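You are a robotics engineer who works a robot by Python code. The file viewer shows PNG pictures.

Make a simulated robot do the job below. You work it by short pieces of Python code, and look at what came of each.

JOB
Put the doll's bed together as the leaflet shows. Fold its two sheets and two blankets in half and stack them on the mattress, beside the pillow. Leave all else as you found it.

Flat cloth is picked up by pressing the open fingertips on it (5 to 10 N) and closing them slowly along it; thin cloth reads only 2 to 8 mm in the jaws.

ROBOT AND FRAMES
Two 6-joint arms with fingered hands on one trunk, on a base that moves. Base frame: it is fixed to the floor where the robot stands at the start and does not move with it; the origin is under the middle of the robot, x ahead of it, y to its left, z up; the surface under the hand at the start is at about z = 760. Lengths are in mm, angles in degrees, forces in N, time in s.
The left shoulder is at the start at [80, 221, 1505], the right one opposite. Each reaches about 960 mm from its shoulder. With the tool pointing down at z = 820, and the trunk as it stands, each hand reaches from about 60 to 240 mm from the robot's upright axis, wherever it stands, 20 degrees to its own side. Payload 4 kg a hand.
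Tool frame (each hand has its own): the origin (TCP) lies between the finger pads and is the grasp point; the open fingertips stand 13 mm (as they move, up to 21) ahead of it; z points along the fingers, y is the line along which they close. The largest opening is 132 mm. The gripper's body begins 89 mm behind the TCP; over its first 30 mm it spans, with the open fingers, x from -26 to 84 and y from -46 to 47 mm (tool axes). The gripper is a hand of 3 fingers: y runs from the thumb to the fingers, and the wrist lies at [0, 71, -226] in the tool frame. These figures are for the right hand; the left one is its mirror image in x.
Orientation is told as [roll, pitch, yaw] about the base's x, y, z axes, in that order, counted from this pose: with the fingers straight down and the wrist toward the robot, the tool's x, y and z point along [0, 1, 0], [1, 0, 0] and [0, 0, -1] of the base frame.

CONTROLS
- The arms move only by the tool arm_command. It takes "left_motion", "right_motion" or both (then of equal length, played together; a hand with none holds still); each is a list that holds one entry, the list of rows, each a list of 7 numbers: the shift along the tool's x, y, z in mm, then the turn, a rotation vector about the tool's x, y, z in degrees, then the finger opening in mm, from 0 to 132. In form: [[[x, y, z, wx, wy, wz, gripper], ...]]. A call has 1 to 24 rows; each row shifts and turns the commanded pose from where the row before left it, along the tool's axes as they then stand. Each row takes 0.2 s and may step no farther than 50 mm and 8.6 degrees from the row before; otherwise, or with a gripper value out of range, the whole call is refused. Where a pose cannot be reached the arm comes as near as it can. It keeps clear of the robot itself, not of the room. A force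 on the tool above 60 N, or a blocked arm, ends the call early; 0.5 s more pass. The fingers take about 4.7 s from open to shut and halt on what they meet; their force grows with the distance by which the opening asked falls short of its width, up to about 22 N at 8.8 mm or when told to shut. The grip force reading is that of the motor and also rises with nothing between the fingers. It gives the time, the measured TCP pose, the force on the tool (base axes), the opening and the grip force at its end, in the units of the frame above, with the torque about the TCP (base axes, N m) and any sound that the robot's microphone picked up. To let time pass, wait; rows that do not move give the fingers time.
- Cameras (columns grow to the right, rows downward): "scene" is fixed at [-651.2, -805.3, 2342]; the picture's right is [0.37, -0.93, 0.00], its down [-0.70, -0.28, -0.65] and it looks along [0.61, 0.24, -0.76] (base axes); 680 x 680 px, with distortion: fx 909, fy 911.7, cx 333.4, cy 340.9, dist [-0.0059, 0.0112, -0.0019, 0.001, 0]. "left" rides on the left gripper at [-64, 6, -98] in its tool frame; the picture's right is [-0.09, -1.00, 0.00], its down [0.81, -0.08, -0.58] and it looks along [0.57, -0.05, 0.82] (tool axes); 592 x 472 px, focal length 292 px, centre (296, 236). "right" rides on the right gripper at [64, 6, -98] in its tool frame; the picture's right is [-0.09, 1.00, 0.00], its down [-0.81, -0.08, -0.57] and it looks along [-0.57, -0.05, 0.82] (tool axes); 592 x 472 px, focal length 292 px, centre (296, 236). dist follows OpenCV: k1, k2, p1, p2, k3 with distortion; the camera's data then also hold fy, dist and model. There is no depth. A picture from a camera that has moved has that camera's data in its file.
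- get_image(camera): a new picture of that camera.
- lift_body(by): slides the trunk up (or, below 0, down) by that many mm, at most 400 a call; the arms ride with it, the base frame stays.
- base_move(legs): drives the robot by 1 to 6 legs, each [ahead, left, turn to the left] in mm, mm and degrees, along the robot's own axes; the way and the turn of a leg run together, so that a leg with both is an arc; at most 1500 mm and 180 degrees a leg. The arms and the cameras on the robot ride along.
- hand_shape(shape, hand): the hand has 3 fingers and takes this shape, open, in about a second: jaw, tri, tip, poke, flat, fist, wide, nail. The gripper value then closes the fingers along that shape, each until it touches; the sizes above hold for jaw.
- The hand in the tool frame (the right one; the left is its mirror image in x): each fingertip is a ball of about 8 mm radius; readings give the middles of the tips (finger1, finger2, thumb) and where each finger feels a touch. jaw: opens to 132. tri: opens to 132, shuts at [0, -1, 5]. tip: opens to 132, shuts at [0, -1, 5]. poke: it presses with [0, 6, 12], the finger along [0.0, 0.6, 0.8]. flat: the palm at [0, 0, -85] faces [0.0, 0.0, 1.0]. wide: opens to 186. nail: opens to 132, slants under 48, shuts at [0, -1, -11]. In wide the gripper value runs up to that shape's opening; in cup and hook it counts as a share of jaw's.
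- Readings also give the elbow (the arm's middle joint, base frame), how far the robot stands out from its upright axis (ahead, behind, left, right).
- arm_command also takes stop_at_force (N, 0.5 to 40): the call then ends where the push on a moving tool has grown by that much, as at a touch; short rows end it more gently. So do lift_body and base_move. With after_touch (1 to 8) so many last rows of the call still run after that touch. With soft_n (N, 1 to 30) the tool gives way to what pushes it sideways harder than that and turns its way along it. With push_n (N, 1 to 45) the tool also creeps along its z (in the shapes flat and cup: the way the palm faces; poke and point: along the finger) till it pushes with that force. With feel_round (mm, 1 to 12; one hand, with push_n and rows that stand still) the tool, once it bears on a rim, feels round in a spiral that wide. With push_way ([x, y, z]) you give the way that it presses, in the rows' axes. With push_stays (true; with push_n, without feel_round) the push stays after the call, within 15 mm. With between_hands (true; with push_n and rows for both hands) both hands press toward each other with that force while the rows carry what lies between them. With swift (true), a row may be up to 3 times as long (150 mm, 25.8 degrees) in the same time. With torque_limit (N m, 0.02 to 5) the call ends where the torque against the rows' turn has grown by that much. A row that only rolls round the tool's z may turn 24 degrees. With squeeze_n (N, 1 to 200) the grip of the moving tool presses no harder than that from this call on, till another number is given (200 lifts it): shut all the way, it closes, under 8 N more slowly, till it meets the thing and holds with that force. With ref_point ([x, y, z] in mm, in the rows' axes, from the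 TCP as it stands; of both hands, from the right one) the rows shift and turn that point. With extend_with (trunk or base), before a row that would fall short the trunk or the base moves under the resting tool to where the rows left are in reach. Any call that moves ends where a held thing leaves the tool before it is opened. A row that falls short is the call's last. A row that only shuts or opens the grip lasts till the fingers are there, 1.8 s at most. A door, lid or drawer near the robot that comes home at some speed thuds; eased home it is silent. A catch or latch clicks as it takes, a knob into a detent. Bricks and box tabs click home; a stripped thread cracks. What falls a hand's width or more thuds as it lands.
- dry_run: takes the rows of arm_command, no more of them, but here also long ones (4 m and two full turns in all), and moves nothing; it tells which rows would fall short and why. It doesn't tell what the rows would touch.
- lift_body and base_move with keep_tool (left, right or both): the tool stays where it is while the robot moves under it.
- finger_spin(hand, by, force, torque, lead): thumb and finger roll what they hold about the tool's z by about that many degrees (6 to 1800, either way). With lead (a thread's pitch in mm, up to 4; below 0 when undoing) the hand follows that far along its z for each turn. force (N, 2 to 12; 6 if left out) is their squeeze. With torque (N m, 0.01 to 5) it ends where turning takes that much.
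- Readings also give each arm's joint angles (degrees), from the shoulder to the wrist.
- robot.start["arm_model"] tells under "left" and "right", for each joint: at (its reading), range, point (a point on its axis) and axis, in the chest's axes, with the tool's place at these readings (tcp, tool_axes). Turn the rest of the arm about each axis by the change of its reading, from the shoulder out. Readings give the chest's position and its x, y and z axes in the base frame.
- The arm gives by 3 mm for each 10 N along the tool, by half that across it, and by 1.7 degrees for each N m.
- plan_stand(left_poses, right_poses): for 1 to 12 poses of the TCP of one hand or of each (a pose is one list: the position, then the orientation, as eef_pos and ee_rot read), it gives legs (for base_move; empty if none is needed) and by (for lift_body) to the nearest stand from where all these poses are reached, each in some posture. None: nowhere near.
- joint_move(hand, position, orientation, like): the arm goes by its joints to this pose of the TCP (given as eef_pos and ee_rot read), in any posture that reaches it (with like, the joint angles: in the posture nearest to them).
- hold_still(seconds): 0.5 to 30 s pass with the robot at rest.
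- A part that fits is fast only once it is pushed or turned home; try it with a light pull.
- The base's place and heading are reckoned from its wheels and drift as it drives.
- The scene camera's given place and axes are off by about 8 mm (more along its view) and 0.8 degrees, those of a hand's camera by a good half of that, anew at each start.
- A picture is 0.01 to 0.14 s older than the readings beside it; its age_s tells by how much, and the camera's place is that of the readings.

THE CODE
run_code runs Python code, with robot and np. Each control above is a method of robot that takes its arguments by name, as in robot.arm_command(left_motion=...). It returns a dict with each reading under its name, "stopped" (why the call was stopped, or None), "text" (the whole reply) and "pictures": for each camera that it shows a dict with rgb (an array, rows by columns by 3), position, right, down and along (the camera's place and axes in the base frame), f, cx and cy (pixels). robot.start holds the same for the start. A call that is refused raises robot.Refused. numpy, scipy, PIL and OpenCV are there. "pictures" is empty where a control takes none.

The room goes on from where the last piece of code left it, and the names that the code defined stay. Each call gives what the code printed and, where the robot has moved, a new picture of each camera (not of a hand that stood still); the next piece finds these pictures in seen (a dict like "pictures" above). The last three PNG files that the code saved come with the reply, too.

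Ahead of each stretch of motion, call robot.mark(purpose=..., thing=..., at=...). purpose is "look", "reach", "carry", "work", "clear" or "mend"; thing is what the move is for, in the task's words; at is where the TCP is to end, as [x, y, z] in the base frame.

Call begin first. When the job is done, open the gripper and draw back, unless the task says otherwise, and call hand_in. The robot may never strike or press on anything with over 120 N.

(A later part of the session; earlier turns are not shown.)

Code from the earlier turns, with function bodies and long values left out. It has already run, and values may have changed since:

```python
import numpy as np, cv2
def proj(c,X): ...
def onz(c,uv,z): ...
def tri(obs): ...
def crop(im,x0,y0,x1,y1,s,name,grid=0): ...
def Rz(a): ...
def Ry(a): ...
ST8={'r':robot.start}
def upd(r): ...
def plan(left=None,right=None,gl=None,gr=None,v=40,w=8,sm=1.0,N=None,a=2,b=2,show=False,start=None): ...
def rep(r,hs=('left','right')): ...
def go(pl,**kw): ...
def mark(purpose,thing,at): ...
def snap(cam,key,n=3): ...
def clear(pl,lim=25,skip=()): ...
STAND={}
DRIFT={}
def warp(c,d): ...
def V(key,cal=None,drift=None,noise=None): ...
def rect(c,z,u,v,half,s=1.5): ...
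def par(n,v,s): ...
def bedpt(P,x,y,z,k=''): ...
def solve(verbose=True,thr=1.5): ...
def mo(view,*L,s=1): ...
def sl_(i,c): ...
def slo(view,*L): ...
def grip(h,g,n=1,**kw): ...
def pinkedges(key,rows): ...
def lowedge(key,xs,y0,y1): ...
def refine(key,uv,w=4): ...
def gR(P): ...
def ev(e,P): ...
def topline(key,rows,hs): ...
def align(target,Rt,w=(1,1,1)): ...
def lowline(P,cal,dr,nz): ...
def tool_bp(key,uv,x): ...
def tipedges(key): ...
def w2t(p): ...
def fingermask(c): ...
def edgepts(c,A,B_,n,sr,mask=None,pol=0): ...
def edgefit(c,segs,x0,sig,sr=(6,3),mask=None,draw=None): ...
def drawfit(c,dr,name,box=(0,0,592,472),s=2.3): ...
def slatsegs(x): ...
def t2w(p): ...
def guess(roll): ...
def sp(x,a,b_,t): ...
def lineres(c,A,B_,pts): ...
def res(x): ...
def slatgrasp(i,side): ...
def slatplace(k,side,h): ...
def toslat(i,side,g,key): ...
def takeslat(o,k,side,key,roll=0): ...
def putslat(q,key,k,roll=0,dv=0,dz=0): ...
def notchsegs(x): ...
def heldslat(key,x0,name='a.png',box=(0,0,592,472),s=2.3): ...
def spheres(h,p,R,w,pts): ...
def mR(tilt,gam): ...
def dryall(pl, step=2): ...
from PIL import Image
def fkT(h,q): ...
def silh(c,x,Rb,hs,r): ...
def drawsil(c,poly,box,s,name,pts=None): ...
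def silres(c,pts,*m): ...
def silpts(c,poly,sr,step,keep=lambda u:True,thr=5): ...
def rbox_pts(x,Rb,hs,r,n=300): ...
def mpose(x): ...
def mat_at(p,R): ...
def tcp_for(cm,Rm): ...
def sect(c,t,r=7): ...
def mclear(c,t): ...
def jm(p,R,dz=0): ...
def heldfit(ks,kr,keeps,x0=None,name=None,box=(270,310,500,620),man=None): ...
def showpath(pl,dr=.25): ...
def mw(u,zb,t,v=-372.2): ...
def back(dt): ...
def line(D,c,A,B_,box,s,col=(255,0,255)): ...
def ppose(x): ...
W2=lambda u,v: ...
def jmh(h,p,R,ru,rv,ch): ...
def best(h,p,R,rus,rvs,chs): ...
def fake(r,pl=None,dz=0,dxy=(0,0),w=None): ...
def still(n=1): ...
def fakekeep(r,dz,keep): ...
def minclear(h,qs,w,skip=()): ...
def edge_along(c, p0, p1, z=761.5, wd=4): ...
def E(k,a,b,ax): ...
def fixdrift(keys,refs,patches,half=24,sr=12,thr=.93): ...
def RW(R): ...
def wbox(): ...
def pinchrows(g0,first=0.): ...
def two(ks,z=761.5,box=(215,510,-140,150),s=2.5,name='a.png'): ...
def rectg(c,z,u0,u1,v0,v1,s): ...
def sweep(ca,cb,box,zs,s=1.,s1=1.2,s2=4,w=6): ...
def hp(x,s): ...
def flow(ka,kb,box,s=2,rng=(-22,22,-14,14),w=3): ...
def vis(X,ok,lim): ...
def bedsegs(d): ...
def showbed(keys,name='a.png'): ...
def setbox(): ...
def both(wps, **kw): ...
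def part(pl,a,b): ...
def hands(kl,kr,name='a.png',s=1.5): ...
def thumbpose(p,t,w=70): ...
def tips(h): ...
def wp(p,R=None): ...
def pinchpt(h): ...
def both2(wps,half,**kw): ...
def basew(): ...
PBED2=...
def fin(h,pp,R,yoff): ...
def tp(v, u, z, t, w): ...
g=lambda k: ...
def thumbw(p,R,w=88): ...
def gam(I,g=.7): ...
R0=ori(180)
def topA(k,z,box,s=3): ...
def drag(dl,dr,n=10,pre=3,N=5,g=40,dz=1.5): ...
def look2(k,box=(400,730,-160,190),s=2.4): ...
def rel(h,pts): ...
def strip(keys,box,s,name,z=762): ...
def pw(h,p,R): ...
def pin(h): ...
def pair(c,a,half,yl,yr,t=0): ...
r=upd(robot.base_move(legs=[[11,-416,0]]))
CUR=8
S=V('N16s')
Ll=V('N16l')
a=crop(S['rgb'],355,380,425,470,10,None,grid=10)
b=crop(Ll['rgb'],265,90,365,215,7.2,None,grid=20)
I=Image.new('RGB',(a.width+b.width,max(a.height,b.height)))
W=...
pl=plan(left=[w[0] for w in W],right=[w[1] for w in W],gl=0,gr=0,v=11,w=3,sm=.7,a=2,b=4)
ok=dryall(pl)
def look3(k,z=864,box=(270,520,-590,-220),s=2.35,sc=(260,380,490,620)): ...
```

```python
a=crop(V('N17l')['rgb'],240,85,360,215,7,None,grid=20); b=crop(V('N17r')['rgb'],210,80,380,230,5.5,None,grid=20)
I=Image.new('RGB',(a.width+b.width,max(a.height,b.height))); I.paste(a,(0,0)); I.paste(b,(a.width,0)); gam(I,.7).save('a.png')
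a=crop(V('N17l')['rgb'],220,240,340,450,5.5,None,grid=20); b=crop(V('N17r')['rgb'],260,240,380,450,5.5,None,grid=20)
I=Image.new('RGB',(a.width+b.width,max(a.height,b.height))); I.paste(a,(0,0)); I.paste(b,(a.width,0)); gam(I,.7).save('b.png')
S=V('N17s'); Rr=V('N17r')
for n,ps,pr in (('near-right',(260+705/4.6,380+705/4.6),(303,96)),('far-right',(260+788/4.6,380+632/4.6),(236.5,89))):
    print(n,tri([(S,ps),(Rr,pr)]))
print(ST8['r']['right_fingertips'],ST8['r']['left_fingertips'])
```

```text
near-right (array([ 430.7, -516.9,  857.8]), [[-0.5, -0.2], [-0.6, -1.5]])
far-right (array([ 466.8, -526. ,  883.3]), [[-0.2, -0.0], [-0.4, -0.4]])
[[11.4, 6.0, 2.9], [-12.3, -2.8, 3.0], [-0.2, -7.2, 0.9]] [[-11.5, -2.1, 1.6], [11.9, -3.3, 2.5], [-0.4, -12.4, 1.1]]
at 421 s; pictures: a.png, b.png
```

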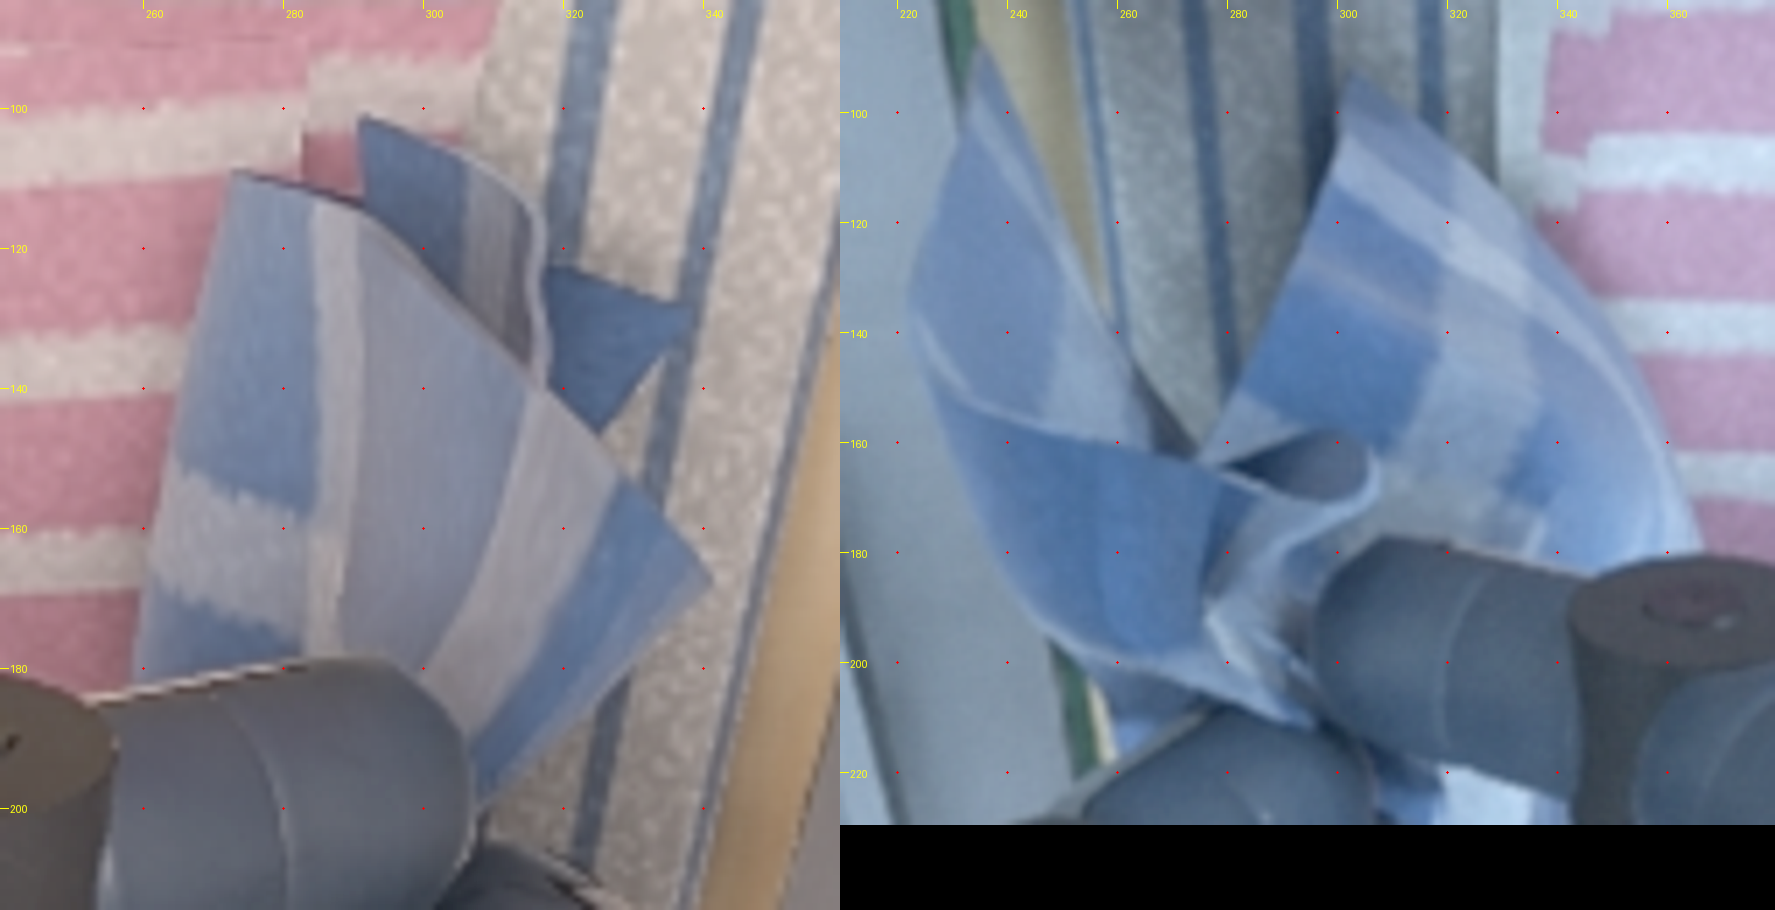

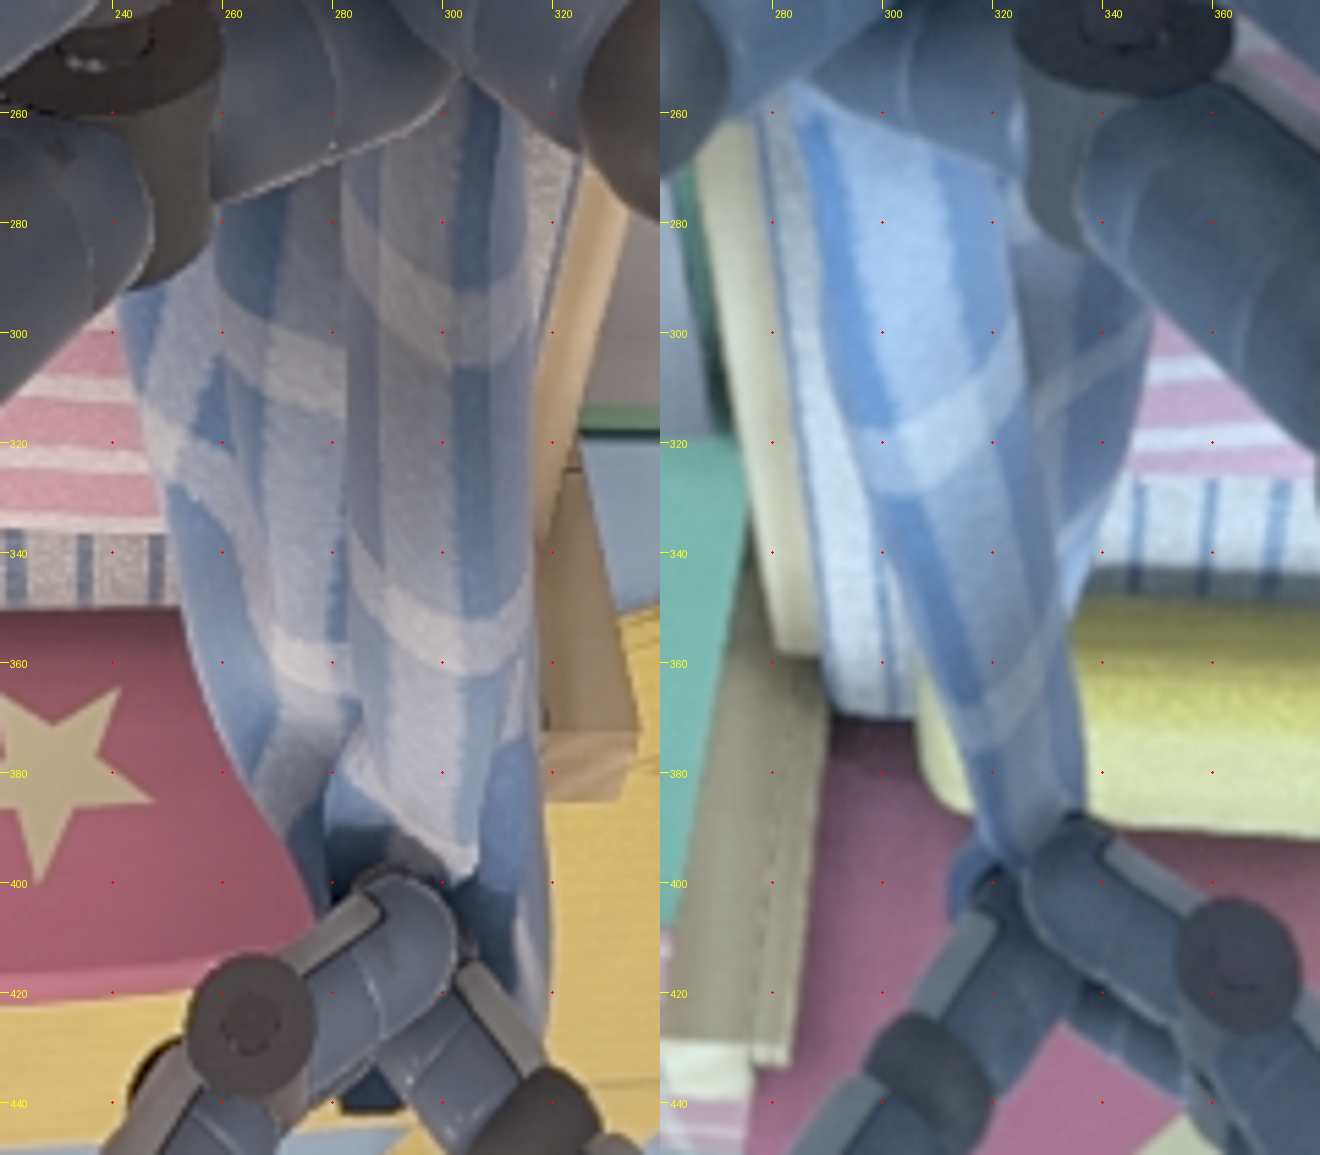

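```python
OFF={h:pinchpt(h) for h in ('left','right')}
W=[pair((398,-403,968),4,84.2,1.5,1.5,8),pair((372,-403,956),2,84.2,1,1,14),pair((348,-403,936),0,84.2,0,0,22),pair((328,-403,917),0,84.2,0,0,30)]
mark('carry','blue blanket',W[-1][1][0].round().tolist())
pl=plan(left=[w[0] for w in W],right=[w[1] for w in W],gl=0,gr=0,v=11,w=2.6,sm=.7,a=2,b=3)
print({h:len(pl[h]['rows']) for h in pl}); clear(pl); ok=dryall(pl)
if ok:
    go(pl); look3('N18'); print(pin('left').round(1),pin('right').round(1),ST8['r']['right_fingertips'],ST8['r']['left_fingertips'])
```

```text
left N 14 step 9.7 2.3 ikerr 0.2 margins [ 62.  31.  13. 104.  37.  14.] dq 6.0 qend [ -45.  -35.  128.  -60.  -51. -112.]
right N 14 step 10.8 2.6 ikerr 0.2 margins [ 54.  38.  17. 103.  37.  14.] dq 6.0 qend [ -53.  -28.  125.  -61.  -58. -112.]
{'left': 14, 'right': 14}
left clearance {}
right clearance {}
arm to arm (52, 'wrist', 'wrist', 10)
['every row is in reach']
left T [ 314.2 -310.6  914.9] rpy [   0.2   29.8 -179.8] F [2.  0.8 0.1] M [-79. 272. -90.] w 0.0 gf 0.1 q [-45.7, -35.0, 0.0, 128.6, -60.6, -51.7, -112.0]
right T [ 318.4 -478.6  917.5] rpy [  0.   30.3 179.9] F [-0.2  1.7 -1.3] M [-203. -158. -160.] w 2.6 gf 21.8 q [-53.8, -28.6, 0.0, 125.5, -61.8, -58.6, -111.6]
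t 424.2 stopped: stopped in row 14 (left hand): the held thing left the tool; the commanded pose is now the measured one chest z 1420.6 {"left joints allow a turn about the tool's z of": [20.0, -90.0], "right joints allow a turn about the tool's z of": [80.0, -30.0], 'stopped in row 14 (left hand)': 'the held thing left the tool; the commanded pose is now the measured one'}
[ 327.5 -318.9  916.9] [ 327.5 -486.9  917.2] [[11.4, 6.0, 2.9], [-12.3, -2.8, 3.0], [-0.2, -7.2, 0.9]] [[-12.1, -2.0, 3.4], [11.7, -3.1, 4.8], [-0.1, -9.4, 1.7]]
at 425 s; pictures: scene, right, left, a.png, b.png, c.png
```

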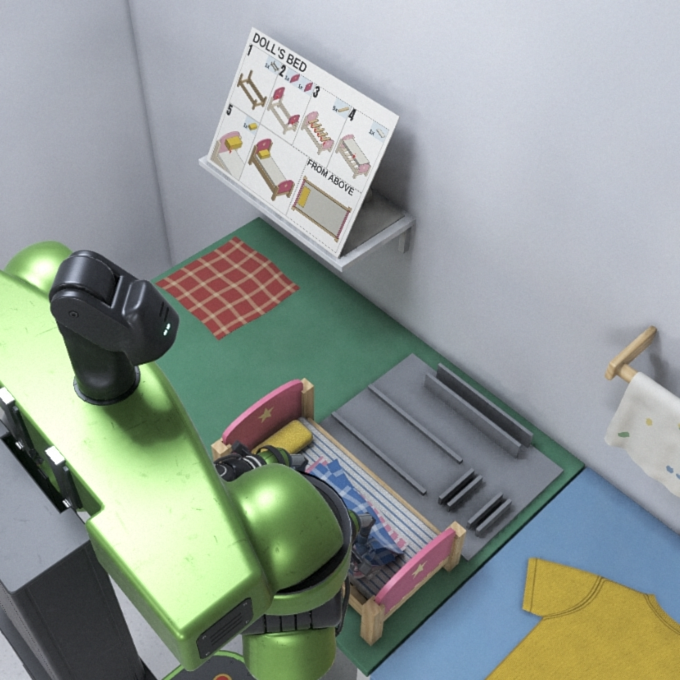

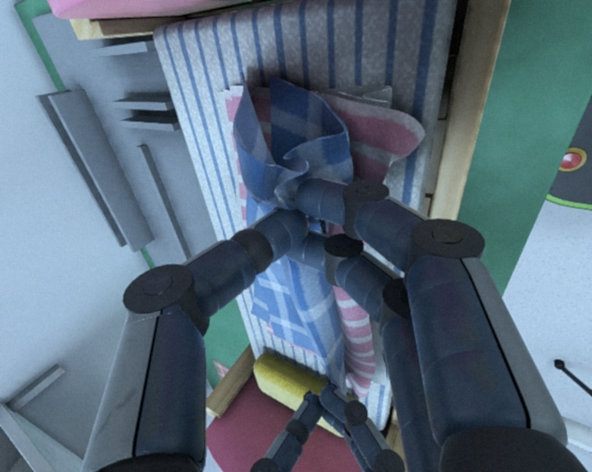

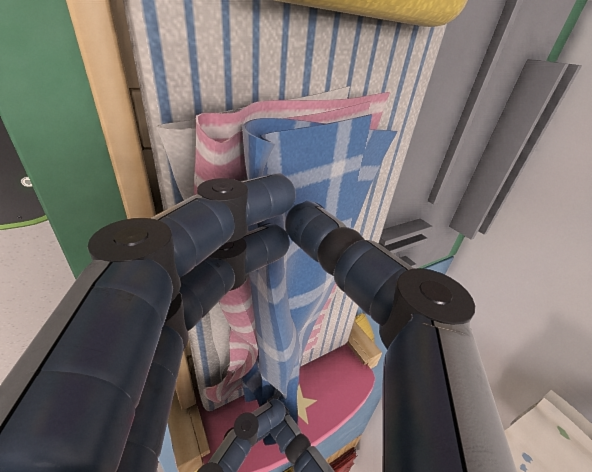

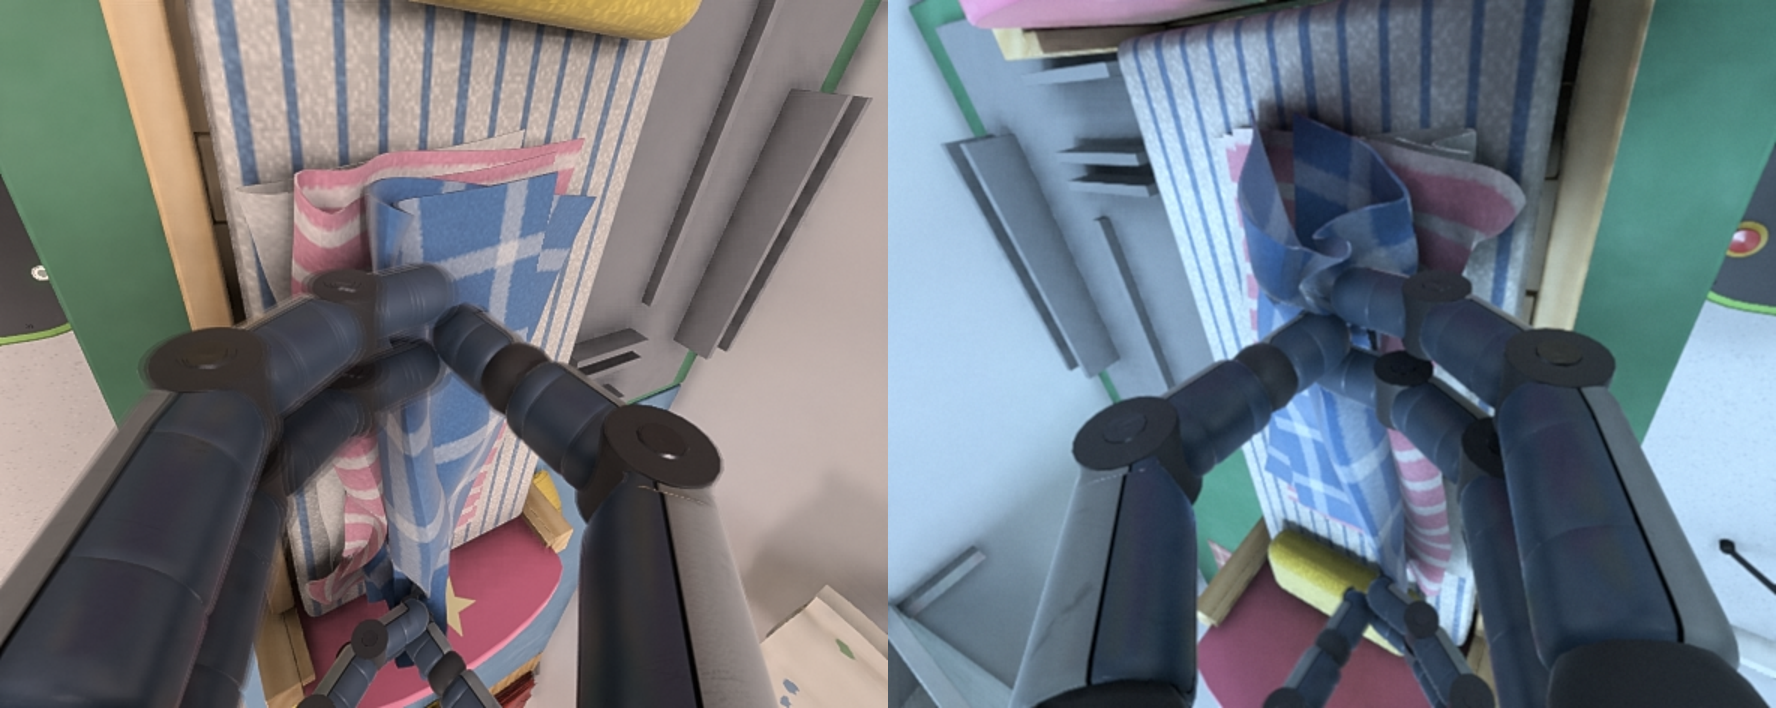

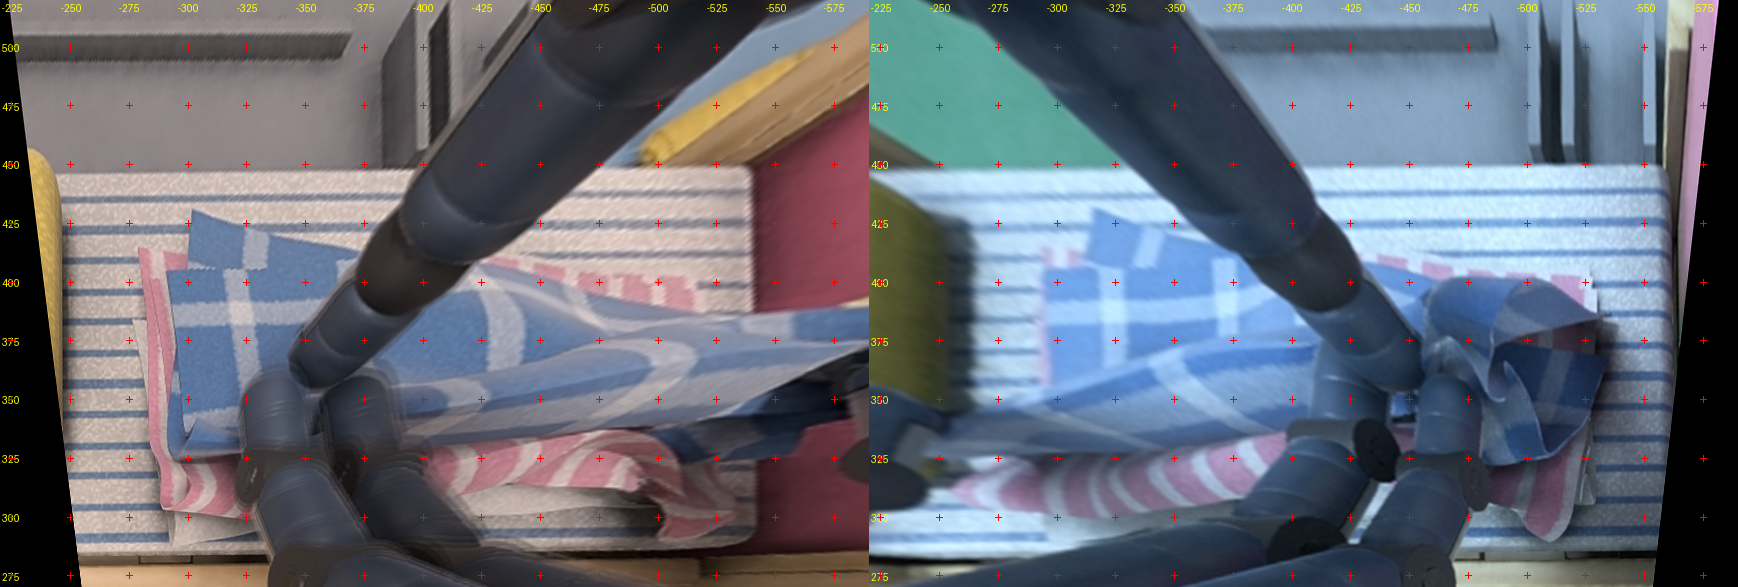

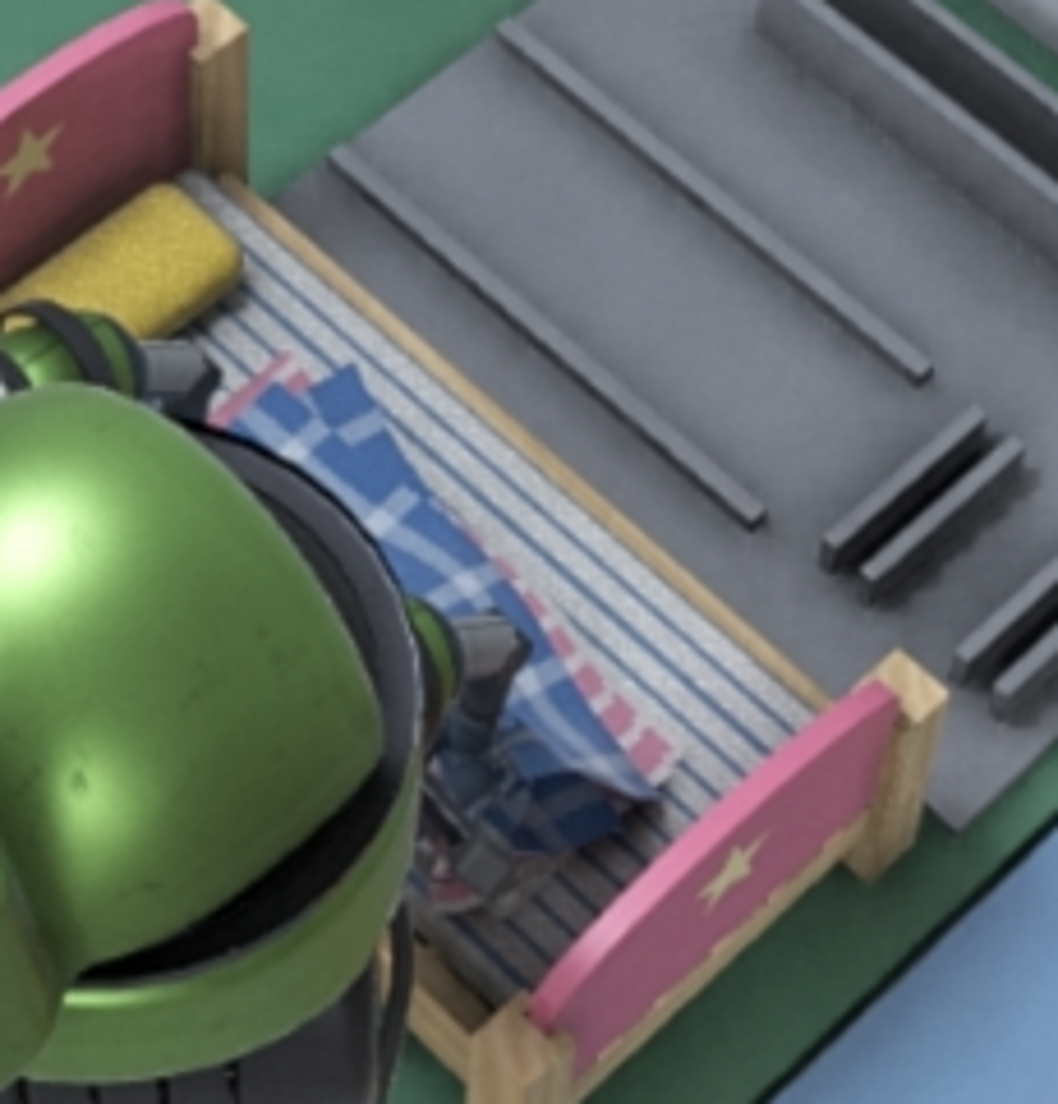

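```python
look3('N19')
a=crop(V('N19r')['rgb'],200,55,440,300,4.2,None,grid=20); b=crop(V('N19l')['rgb'],180,240,380,460,4.2,None,grid=20)
I=Image.new('RGB',(a.width+b.width,max(a.height,b.height))); I.paste(a,(0,0)); I.paste(b,(a.width,0)); gam(I,.65).save('a.png')
a=crop(V('N19l')['rgb'],150,70,420,260,3.7,None,grid=20); b=crop(V('N19r')['rgb'],220,240,410,420,4.2,None,grid=20)
I=Image.new('RGB',(a.width+b.width,max(a.height,b.height))); I.paste(a,(0,0)); I.paste(b,(a.width,0)); gam(I,.8).save('b.png')
gam(crop(V('N19s')['rgb'],295,445,425,590,8,None,grid=10),.75).save('c.png')
for k in ('N19l','N19r'): print(np.round(V(k)['position'],1))
print(tips('left'),tips('right'))
```

```text
[ 271.2 -256.4  997.4]
[ 268.6 -553.  1002.4]
[[ 323.4 -306.8  912.9]
 [ 325.1 -330.6  912.3]
 [ 329.  -318.7  918.1]] [[ 320.3 -498.3  912. ]
 [ 328.1 -474.6  916.3]
 [ 330.8 -486.7  920.4]]
at 425 s; pictures: a.png, b.png, c.png
```

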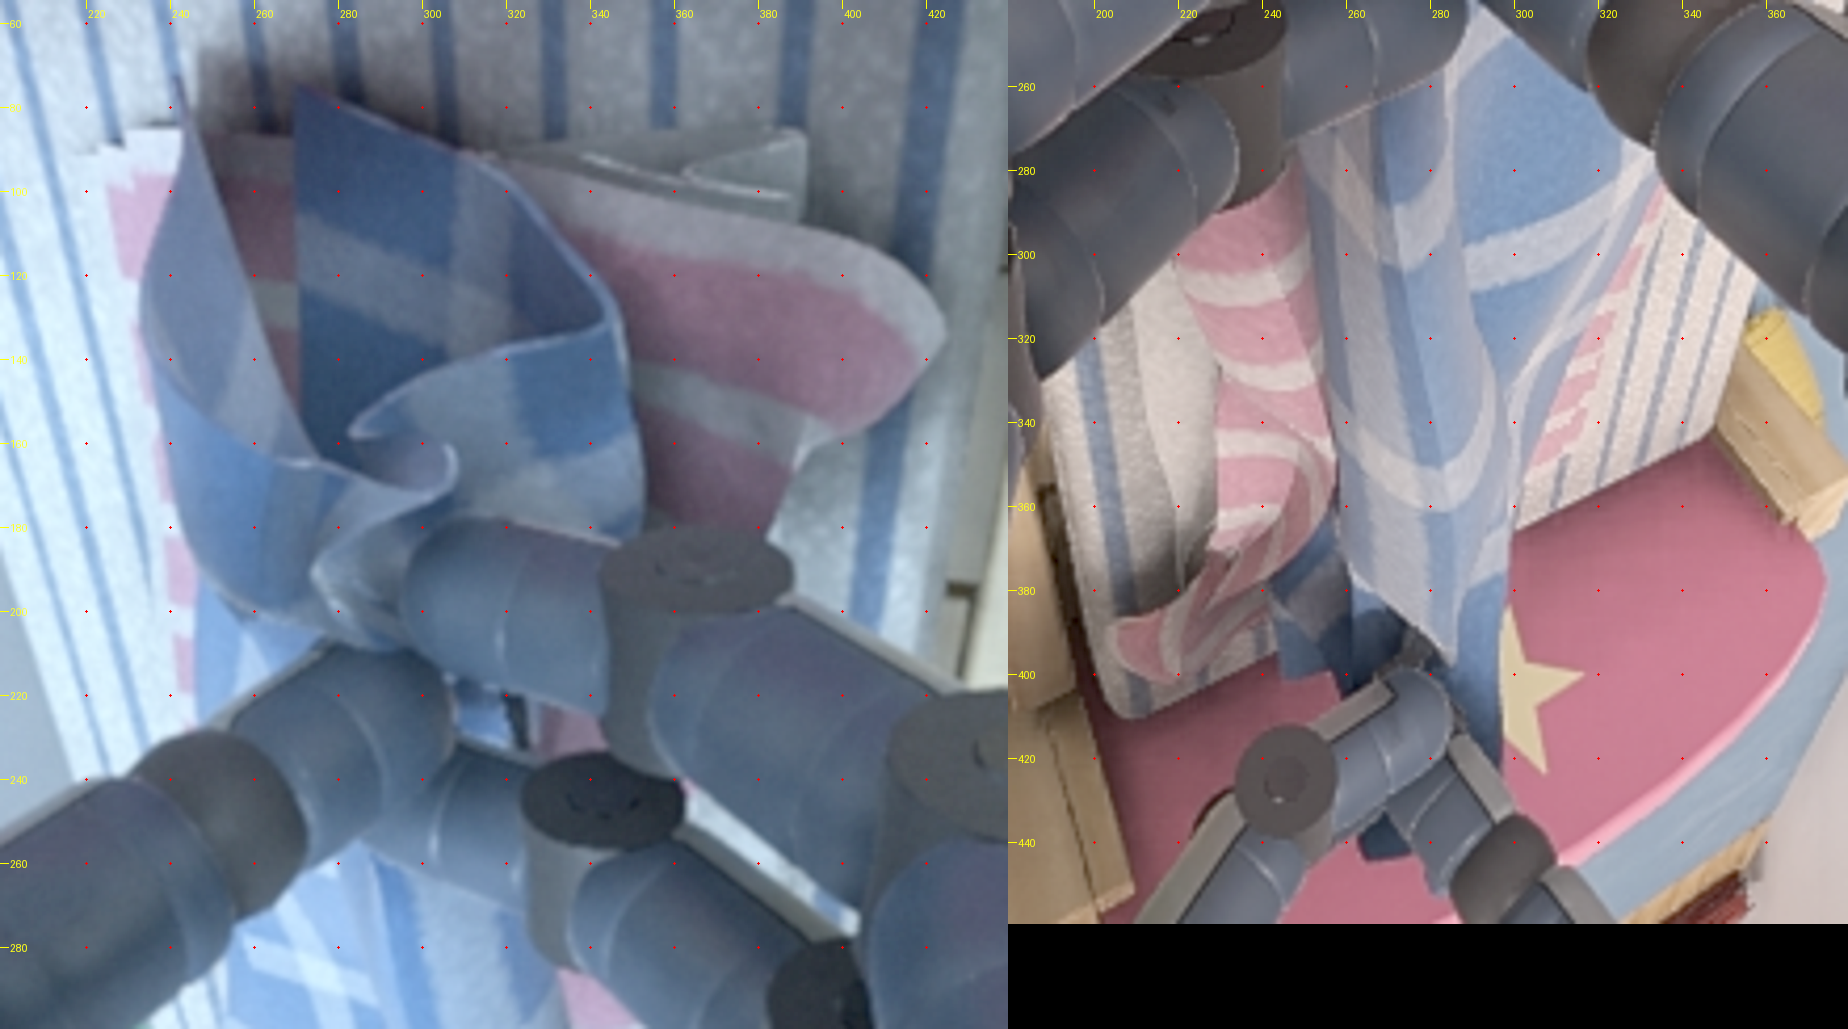

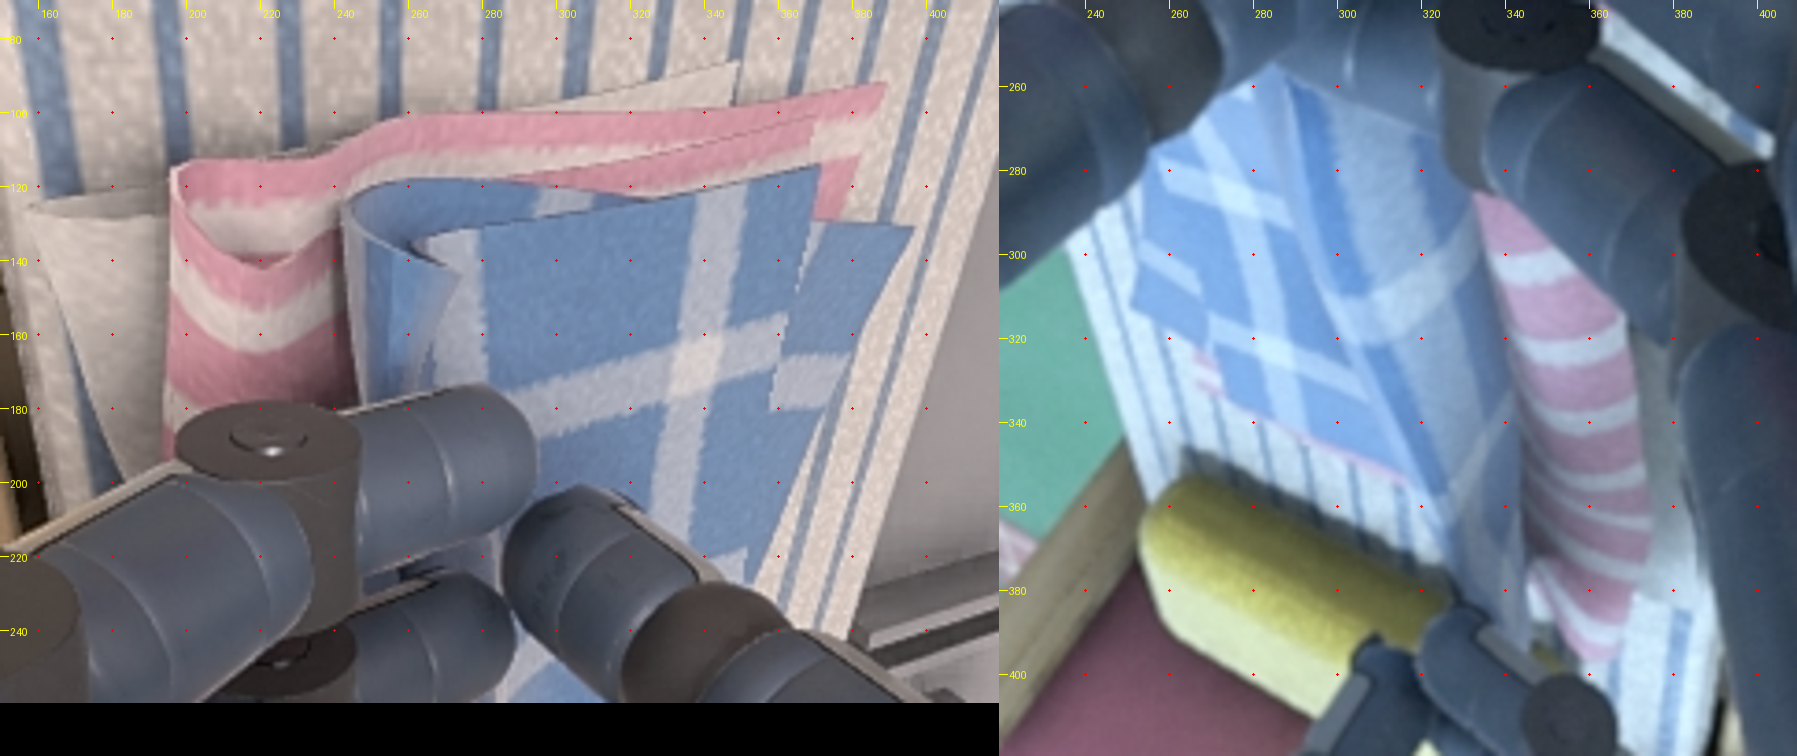

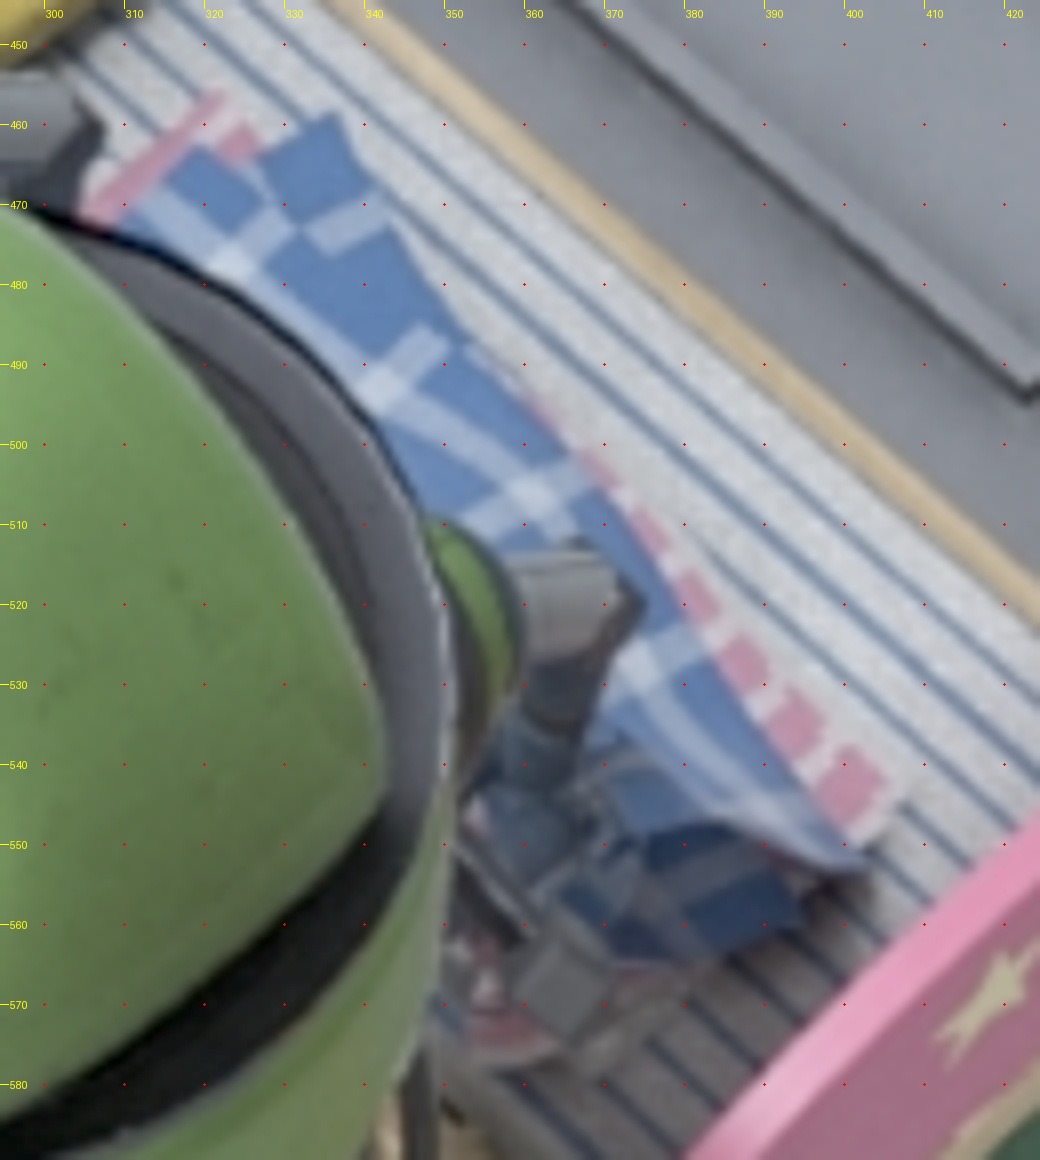

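```python
def topZ(keys,z,box,s,name):
    strip(keys,box,s,name,z=z)
strip(['N19l','N19r'],(280,440,-470,-270),4.4,'a.png',z=895)
Ll=V('N19l')
for n,p in (('blue top',(270,142)),('blue wall',(243,127)),('blue far foot',(262,134)),('pink crest',(197,114)),('pink trough',(222,142))):
    print(n,[np.round(onz(Ll,p,z)[0],0).tolist() for z in (870,880,890,900,910)])
for k in ('N17l','N16l','N16r','N17r'): print(k,np.round(V(k)['position'],1))
a=crop(V('N17l')['rgb'],70,55,190,215,6,None,grid=20); gam(a,.8).save('b.png')
```

```text
blue top [[336.0, -301.0, 870.0], [331.0, -297.0, 880.0], [326.0, -294.0, 890.0], [321.0, -290.0, 900.0], [316.0, -287.0, 910.0]]
blue wall [[322.0, -293.0, 870.0], [318.0, -290.0, 880.0], [314.0, -287.0, 890.0], [310.0, -285.0, 900.0], [306.0, -282.0, 910.0]]
blue far foot [[332.0, -297.0, 870.0], [327.0, -294.0, 880.0], [322.0, -290.0, 890.0], [317.0, -287.0, 900.0], [313.0, -284.0, 910.0]]
pink crest [[302.0, -287.0, 870.0], [300.0, -285.0, 880.0], [297.0, -282.0, 890.0], [295.0, -280.0, 900.0], [293.0, -278.0, 910.0]]
pink trough [[312.0, -299.0, 870.0], [309.0, -296.0, 880.0], [306.0, -293.0, 890.0], [303.0, -289.0, 900.0], [299.0, -286.0, 910.0]]
N17l [ 391.5 -255.9 1059.4]
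N16l [ 531.3 -266.5 1105.6]
N16r [ 530.3 -566.4 1111.3]
N17r [ 413.7 -553.3 1065.8]
at 425 s; pictures: a.png, b.png
```

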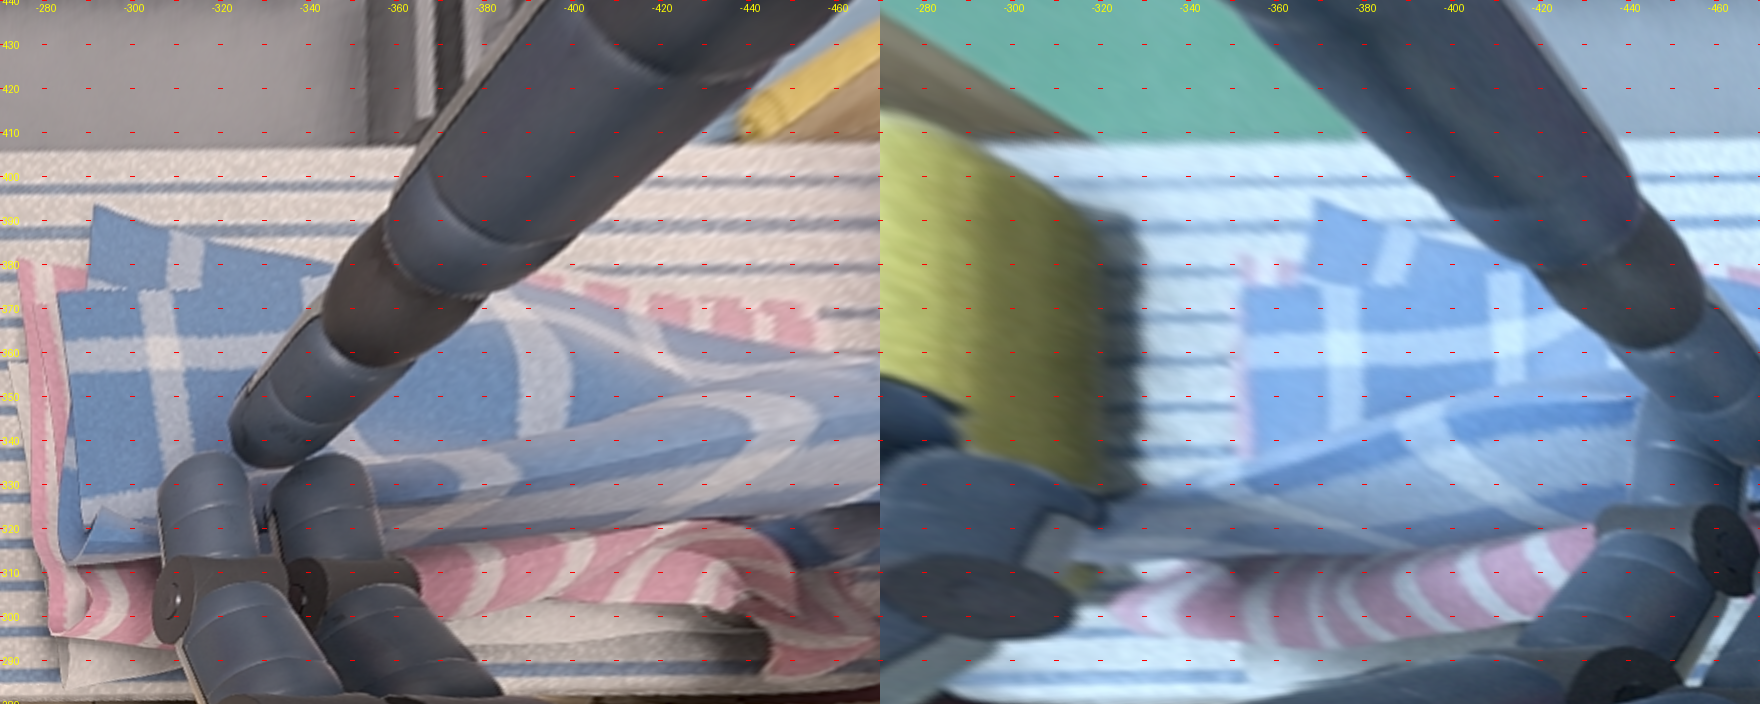

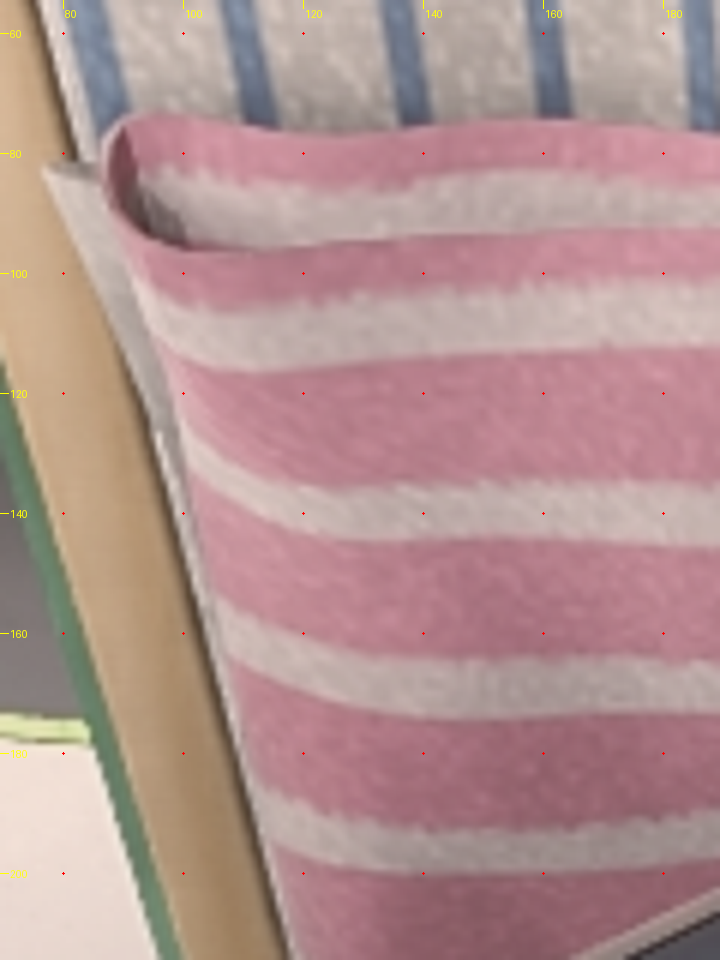

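```python
OFF['left']=np.array([0,0,4.5])
def Rt(t,y=0): return Rz(y)@Ry(-t)@R0
mark('mend','blue blanket',pw('right',(345,-483,948),Rt(20))[0].round().tolist())
pl=plan(left=[pw('left',(326,-326,930),Rt(27)),pw('left',(326,-336,934),Rt(24))],right=[pw('right',(335,-485,934),Rt(25)),pw('right',(345,-481,948),Rt(20))],gl=30,gr=0,v=7,w=1.8,sm=.6)
for row in pl['left']['rows'][1:]: row[6]=30
print({h:len(pl[h]['rows']) for h in pl}); clear(pl); ok=dryall(pl)
if ok:
    go(pl); look3('N20'); strip(['N20l','N20r'],(280,440,-470,-270),4.4,'b.png',z=895)
    print(tips('left'),pin('right').round(1),ST8['r']['right_fingertips'])
    for k in ('N20l','N20r'): print(np.round(V(k)['position'],1))
```

```text
left N 8 step 5.4 1.2 ikerr 0.3 margins [ 62.  32.  14. 105.  57.  46.] dq 2.0 qend [ -44.  -30.  133.  -48.  -58. -126.]
right N 8 step 6.2 1.7 ikerr 0.3 margins [ 54.  38.  16. 103.  50.  38.] dq 4.0 qend [ -45.  -21.  131.  -41.  -65. -134.]
{'left': 8, 'right': 8}
left clearance {}
right clearance {}
arm to arm (34, 'wrist', 'wrist', 7)
['every row is in reach']
left T [ 319.5 -327.6  937.3] rpy [  -0.2   24.  -179.9] F [ 1.2  1.4 -0.5] M [-196.  142. -150.] w 29.1 gf 0.2 q [-44.6, -29.9, 0.0, 132.6, -48.8, -58.9, -125.5]
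right T [ 336.8 -473.1  948.1] rpy [   0.    19.9 -179.9] F [ 0.2  1.1 -1.3] M [-151.  -79.  -70.] w 2.6 gf 22.1 q [-44.8, -21.2, 0.0, 130.8, -41.3, -65.2, -134.0]
t 427.6 stopped: None chest z 1420.6 {"left joints allow a turn about the tool's z of": [30.0, -60.0], "right joints allow a turn about the tool's z of": [70.0, -20.0]}
[[ 306.  -323.8  923. ]
 [ 306.7 -348.5  923.6]
 [ 349.  -335.7  943.6]] [ 345.9 -481.4  947.2] [[11.9, 6.4, 3.9], [-12.3, -2.8, 3.0], [-0.3, -5.7, 0.6]]
[ 285.  -273.9 1024.6]
[ 303.4 -547.9 1041.6]
at 428 s; pictures: scene, right, left, a.png, c.png, b.png
```

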